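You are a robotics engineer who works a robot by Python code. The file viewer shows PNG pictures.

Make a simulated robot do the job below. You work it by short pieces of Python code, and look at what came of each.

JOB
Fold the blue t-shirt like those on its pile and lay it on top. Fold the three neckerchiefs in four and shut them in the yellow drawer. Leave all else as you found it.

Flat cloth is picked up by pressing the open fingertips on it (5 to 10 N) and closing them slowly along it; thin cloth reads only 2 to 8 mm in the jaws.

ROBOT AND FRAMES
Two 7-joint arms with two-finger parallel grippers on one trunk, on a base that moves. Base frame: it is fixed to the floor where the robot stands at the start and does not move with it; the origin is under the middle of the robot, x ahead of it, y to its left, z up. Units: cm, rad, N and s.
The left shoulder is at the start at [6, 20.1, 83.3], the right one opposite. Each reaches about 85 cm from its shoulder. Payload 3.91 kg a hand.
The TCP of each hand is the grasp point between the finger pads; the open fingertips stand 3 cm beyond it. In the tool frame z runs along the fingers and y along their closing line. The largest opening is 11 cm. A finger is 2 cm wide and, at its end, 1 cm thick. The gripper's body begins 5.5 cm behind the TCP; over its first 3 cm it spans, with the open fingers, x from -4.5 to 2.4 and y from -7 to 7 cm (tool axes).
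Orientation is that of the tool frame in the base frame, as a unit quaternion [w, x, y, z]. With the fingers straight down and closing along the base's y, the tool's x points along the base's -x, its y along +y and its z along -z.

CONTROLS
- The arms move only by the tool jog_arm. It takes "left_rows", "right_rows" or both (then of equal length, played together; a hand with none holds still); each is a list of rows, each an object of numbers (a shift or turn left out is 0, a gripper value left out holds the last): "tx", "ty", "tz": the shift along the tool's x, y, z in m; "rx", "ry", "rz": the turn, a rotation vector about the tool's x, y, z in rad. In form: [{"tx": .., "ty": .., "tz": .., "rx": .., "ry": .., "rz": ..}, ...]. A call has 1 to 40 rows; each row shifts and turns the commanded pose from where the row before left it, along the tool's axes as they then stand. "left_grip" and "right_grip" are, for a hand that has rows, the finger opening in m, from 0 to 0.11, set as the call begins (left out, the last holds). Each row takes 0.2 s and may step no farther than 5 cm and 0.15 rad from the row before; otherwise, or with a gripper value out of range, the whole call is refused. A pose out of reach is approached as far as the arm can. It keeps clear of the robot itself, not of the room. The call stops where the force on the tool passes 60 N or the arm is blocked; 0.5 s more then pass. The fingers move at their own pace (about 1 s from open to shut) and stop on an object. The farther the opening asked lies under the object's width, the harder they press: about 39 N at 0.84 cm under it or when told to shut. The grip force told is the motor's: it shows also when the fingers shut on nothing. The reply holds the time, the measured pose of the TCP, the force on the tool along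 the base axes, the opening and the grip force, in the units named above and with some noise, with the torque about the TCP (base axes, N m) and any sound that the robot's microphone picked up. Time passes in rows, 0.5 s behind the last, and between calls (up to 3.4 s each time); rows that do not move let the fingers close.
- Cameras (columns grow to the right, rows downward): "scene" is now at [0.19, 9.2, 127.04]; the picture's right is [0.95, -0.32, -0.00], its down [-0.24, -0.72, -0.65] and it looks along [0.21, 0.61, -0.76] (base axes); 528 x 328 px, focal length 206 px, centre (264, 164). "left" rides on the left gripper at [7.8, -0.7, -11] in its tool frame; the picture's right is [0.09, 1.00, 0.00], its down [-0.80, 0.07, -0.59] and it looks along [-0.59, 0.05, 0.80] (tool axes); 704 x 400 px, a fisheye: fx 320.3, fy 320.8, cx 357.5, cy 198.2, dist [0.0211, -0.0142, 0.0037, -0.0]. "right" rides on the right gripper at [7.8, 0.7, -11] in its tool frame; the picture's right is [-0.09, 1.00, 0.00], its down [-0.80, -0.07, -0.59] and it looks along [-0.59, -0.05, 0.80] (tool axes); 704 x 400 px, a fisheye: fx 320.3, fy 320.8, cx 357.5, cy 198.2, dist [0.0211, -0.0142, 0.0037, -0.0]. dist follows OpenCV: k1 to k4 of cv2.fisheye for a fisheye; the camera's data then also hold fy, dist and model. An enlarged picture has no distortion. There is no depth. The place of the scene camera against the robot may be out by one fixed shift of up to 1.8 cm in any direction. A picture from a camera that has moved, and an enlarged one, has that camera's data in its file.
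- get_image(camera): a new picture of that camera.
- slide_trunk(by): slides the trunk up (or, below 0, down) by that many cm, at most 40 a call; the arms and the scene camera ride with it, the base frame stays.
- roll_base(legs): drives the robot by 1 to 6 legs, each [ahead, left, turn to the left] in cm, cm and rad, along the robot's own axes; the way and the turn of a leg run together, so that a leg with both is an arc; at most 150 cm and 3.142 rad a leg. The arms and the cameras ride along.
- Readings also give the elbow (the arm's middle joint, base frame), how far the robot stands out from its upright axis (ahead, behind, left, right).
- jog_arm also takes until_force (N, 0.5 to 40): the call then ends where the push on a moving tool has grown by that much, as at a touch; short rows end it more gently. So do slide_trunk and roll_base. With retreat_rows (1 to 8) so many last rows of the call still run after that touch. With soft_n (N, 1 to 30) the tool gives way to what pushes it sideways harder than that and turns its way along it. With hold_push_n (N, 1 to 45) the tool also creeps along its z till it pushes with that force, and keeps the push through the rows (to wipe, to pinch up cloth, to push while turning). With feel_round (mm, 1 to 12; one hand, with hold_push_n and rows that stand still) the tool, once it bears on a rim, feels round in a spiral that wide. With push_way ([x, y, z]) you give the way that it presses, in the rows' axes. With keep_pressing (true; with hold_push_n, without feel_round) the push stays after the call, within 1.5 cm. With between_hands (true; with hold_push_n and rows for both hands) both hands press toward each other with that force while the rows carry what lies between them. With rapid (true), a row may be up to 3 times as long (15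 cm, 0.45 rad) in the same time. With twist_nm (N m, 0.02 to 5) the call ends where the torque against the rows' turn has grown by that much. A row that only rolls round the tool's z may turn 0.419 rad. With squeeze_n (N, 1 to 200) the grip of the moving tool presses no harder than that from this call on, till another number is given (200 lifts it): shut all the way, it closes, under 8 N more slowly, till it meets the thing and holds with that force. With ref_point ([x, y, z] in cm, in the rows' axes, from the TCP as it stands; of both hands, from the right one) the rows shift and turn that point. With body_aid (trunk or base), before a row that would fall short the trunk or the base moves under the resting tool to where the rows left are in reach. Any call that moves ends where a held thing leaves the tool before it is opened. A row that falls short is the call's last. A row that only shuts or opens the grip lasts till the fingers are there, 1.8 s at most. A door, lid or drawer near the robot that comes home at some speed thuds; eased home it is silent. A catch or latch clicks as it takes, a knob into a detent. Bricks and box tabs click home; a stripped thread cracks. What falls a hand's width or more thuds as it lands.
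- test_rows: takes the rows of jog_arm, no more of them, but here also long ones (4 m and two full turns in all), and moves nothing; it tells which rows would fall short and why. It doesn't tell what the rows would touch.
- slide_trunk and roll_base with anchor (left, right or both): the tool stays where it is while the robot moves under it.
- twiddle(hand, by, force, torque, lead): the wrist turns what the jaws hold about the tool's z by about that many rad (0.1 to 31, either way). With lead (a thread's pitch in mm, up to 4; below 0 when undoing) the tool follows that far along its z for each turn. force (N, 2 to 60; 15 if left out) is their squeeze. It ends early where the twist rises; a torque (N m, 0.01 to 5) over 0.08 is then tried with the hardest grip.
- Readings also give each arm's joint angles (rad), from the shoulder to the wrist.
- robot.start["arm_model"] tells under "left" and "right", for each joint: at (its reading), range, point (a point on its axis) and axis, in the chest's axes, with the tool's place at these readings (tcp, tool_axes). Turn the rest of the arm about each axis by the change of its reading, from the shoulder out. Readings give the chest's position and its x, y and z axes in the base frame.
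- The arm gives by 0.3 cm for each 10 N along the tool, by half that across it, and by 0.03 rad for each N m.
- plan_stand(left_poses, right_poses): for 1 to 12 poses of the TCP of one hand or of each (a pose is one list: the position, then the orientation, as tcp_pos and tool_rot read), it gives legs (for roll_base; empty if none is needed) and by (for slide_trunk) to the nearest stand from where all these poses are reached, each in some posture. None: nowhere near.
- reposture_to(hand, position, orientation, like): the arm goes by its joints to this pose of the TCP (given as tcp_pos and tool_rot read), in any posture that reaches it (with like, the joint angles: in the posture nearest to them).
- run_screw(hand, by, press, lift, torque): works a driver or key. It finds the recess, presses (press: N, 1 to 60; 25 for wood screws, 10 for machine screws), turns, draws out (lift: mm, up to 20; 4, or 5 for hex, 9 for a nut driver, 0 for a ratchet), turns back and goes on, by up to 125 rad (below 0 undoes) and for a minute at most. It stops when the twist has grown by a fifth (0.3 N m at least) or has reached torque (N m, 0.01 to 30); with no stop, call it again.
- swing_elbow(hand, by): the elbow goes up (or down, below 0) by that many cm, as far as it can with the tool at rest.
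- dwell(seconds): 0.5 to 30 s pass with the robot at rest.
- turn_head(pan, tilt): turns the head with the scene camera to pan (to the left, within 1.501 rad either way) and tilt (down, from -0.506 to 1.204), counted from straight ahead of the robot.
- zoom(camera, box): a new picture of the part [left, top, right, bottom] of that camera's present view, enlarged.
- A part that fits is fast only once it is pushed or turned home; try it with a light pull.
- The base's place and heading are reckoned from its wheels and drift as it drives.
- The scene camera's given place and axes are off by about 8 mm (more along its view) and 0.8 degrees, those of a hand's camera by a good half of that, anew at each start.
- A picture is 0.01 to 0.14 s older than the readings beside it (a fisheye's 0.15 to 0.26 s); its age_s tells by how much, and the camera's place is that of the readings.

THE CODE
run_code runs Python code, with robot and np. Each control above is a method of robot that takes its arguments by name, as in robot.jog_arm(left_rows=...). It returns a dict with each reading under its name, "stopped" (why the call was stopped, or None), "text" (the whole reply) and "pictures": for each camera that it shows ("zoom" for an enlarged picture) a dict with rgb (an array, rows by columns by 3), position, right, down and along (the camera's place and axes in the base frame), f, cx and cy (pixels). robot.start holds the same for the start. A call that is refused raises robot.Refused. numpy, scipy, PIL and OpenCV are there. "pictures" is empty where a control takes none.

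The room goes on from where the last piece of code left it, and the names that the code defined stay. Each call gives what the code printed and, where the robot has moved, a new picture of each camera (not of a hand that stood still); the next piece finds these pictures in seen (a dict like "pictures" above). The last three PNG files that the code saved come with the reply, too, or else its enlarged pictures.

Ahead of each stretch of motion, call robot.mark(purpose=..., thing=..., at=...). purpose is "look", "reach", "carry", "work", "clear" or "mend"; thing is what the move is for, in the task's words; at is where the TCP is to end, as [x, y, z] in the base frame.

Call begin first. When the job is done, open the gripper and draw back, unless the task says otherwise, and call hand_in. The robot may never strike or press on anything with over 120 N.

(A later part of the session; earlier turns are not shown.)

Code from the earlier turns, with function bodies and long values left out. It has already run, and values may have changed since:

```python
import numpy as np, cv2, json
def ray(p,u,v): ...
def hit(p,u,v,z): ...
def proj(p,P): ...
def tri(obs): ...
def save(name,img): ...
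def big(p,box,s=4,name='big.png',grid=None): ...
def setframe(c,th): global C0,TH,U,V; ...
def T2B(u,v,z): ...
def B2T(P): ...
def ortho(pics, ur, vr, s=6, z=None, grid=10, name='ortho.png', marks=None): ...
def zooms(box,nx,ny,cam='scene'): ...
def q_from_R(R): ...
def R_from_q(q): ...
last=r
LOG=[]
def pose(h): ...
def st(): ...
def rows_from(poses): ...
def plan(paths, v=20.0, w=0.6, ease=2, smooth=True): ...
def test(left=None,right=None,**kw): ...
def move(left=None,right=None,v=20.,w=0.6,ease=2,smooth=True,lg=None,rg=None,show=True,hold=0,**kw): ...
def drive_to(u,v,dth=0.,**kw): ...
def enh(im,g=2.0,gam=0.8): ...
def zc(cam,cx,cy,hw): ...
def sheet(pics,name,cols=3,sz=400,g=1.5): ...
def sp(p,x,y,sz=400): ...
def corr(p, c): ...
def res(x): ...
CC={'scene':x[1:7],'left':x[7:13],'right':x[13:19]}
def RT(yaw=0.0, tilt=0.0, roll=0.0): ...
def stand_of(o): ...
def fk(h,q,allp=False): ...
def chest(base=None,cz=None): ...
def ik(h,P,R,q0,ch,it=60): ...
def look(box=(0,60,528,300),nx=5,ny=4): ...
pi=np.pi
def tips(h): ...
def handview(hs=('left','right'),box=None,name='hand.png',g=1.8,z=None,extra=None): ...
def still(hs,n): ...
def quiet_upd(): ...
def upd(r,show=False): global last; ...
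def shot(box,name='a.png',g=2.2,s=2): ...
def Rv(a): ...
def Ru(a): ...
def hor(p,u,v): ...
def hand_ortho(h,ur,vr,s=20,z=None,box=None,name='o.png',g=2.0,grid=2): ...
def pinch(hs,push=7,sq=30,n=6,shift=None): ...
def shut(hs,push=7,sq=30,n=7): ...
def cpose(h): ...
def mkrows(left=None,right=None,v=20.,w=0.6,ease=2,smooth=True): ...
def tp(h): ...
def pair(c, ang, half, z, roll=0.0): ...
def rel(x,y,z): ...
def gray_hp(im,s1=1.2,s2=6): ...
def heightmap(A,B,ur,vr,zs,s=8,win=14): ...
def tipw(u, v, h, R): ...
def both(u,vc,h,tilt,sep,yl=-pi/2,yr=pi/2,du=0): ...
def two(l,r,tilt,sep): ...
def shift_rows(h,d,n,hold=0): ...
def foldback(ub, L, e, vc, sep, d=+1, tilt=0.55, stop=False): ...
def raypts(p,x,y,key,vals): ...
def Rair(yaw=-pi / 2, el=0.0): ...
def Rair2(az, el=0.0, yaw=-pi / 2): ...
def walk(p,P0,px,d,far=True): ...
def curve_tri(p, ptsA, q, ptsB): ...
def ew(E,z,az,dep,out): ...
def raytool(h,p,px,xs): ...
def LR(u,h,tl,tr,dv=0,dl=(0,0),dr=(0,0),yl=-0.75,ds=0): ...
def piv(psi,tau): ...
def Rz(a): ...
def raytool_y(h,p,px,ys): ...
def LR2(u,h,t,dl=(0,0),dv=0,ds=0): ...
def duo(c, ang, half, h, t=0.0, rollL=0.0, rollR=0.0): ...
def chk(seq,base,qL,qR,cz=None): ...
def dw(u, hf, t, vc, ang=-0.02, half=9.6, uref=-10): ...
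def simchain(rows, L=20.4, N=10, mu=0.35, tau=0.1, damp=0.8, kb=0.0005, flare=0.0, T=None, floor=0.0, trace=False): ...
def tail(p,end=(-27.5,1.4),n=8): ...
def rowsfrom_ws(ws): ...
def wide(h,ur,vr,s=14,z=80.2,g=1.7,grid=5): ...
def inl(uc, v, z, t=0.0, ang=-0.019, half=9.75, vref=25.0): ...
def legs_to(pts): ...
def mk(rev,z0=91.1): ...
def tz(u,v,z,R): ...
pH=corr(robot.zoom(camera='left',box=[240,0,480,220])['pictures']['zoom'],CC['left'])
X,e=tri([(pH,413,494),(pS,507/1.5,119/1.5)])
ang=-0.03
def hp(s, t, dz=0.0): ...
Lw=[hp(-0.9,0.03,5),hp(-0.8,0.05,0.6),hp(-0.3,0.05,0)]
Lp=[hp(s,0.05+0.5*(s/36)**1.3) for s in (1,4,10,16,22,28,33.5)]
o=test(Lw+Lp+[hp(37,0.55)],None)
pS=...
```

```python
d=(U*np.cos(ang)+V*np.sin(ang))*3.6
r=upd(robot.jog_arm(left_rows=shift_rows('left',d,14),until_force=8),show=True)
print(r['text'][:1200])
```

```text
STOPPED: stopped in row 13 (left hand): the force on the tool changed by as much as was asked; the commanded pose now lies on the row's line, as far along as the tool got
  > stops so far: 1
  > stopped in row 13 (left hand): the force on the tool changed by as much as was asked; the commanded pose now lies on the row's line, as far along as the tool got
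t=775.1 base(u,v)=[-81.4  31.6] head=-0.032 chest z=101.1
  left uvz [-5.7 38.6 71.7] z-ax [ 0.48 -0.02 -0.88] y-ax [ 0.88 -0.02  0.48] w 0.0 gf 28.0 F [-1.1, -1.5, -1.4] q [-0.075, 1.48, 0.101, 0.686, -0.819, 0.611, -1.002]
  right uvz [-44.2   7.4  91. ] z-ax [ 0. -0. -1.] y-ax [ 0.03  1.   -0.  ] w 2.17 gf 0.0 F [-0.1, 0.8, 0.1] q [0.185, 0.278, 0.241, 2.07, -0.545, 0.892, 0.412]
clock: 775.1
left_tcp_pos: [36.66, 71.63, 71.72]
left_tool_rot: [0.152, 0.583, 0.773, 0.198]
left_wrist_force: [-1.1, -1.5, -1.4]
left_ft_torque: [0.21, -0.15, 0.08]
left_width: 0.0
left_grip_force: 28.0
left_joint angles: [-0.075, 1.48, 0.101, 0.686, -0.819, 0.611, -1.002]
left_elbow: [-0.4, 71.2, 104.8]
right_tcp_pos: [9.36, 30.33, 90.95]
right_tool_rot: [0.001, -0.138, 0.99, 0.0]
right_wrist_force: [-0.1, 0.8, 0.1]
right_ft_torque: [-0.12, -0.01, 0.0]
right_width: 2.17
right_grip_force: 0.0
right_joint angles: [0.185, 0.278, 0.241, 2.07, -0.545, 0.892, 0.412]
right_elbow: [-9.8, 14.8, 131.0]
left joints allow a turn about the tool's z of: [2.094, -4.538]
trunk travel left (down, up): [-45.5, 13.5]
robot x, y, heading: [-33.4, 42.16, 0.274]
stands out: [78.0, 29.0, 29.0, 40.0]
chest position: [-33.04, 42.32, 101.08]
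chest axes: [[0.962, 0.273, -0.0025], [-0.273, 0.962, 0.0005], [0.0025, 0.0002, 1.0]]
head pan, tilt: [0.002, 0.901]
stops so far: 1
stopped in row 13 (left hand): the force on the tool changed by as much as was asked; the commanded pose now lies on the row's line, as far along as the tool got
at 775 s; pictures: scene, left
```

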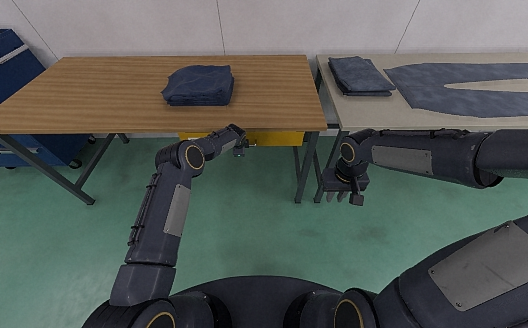

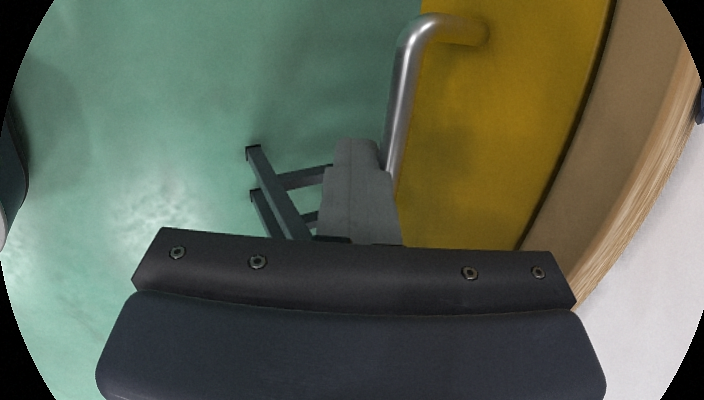

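```python
robot.mark(purpose='clear',thing='yellow drawer',at=[float(x) for x in T2B(-36,52,88)])
Ra=Rz(ang)@Rv(0.42)@RT(-pi/2); Rb=Rz(ang)@RT(-pi/2)
L1=[(T2B(-12,39.5,75),Ra)]; L2=[(T2B(-36,52,88),Rb)]
o=test(L1+L2,None)
if 'every row is in reach' in o['text']:
    rows=mkrows(L1+L2,None,v=20,w=0.6)['left_rows']
    upd(robot.jog_arm(left_rows=rows[:3]))
    upd(robot.jog_arm(left_rows=rows[3:],right_rows=[{'tx':0.0}]*len(rows[3:]),left_grip=0.07,right_grip=0.07),show=True)
    pS=shot((130,40,350,190),'a.png',g=1.7,s=2.2)
    p=robot.get_image(camera='scene')['pictures']['scene']
    save('s.png',enh(cv2.resize(p['rgb'],None,fx=2.5,fy=2.5,interpolation=cv2.INTER_CUBIC),1.5))
```

```text
TEST(10 rows): every row is in reach
  > stops so far: 1
  > stops so far: 1
t=779.1 base(u,v)=[-81.4  31.6] head=-0.032 chest z=101.1
  left uvz [-36.1  52.   88. ] z-ax [ 0. -0. -1.] y-ax [ 1.   -0.03  0.  ] w 7.0 gf 0.1 F [0.0, -0.5, -0.2] q [0.11, 0.508, 0.178, 1.85, -0.576, 0.888, -1.134]
  right uvz [-44.4   7.4  91. ] z-ax [-0.  0. -1.] y-ax [0.03 1.   0.  ] w 7.0 gf 0.1 F [-0.2, 0.8, 0.2] q [0.185, 0.278, 0.241, 2.068, -0.539, 0.897, 0.407]
at 779 s; pictures: scene, right, left, a.png, s.png
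```

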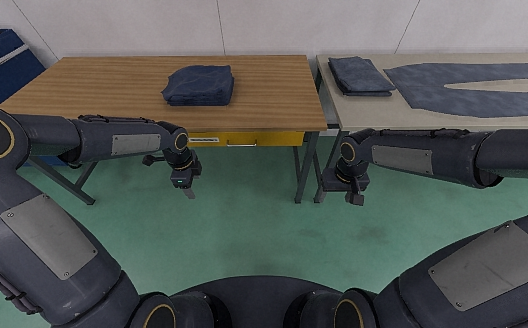

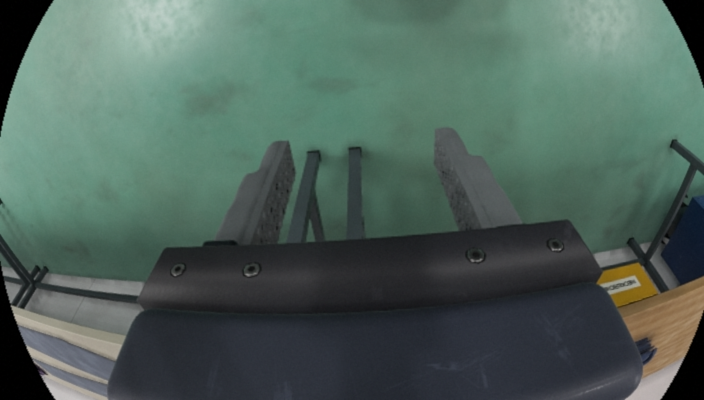

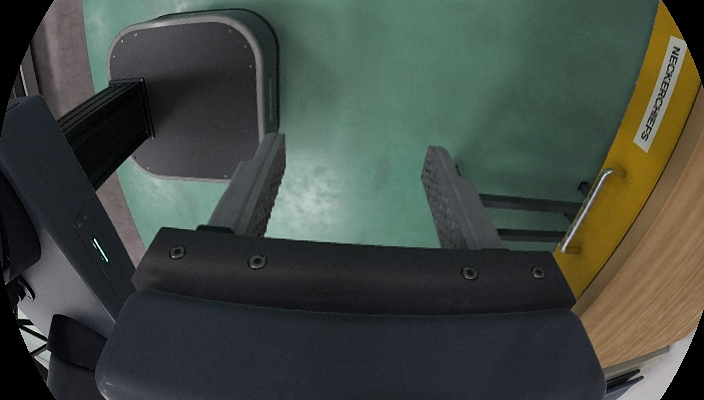

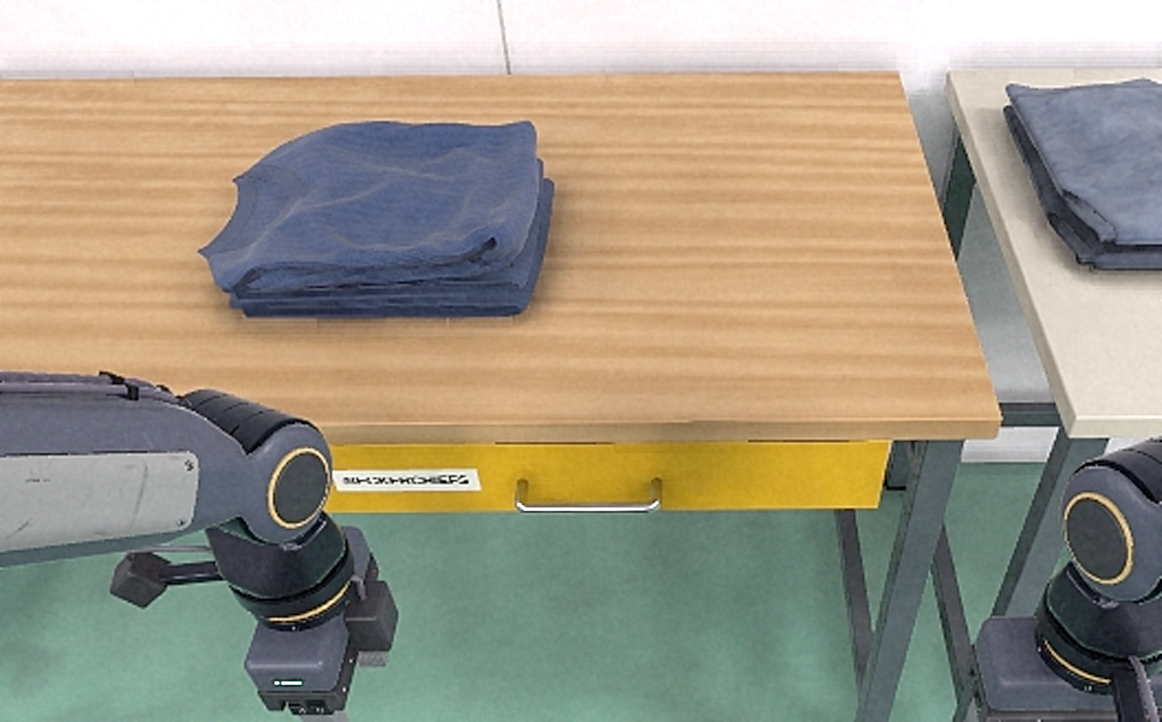

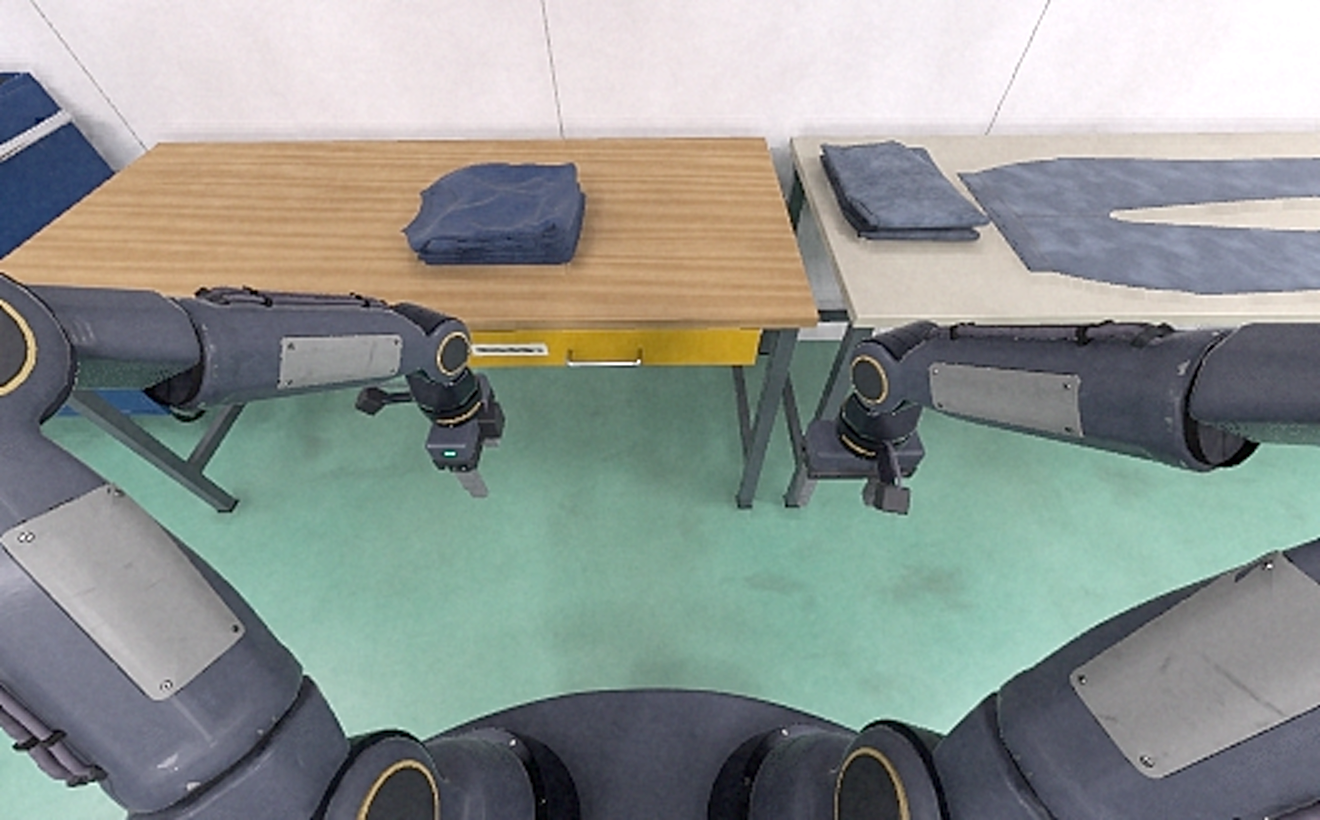

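```python
pL=corr(seen['left'],CC['left'])
print('bar (left cam)',raypts(pL,586,208,'z',[70.9]),' bar (scene)',raypts(pS,588/2.2,509/2.2,'z',[70.9]))
keys=set()
for l in LOG: keys|=set(l.keys())
print([k for k in keys if 'sound' in k.lower() or 'mic' in k.lower()])
for l in LOG:
    for line in l['text'].split('\n'):
        if any(w in line.lower() for w in ('sound','thud','click','heard','bump')): print(l['clock'],line)
```

```text
bar (left cam) [array([-4. , 39.4, 70.9])]  bar (scene) [array([-4.5, 38.5, 70.9])]
[]
at 779 s; pictures: none, as the robot has not moved
```

Request:
hand_in()

```text
Handed in.
```

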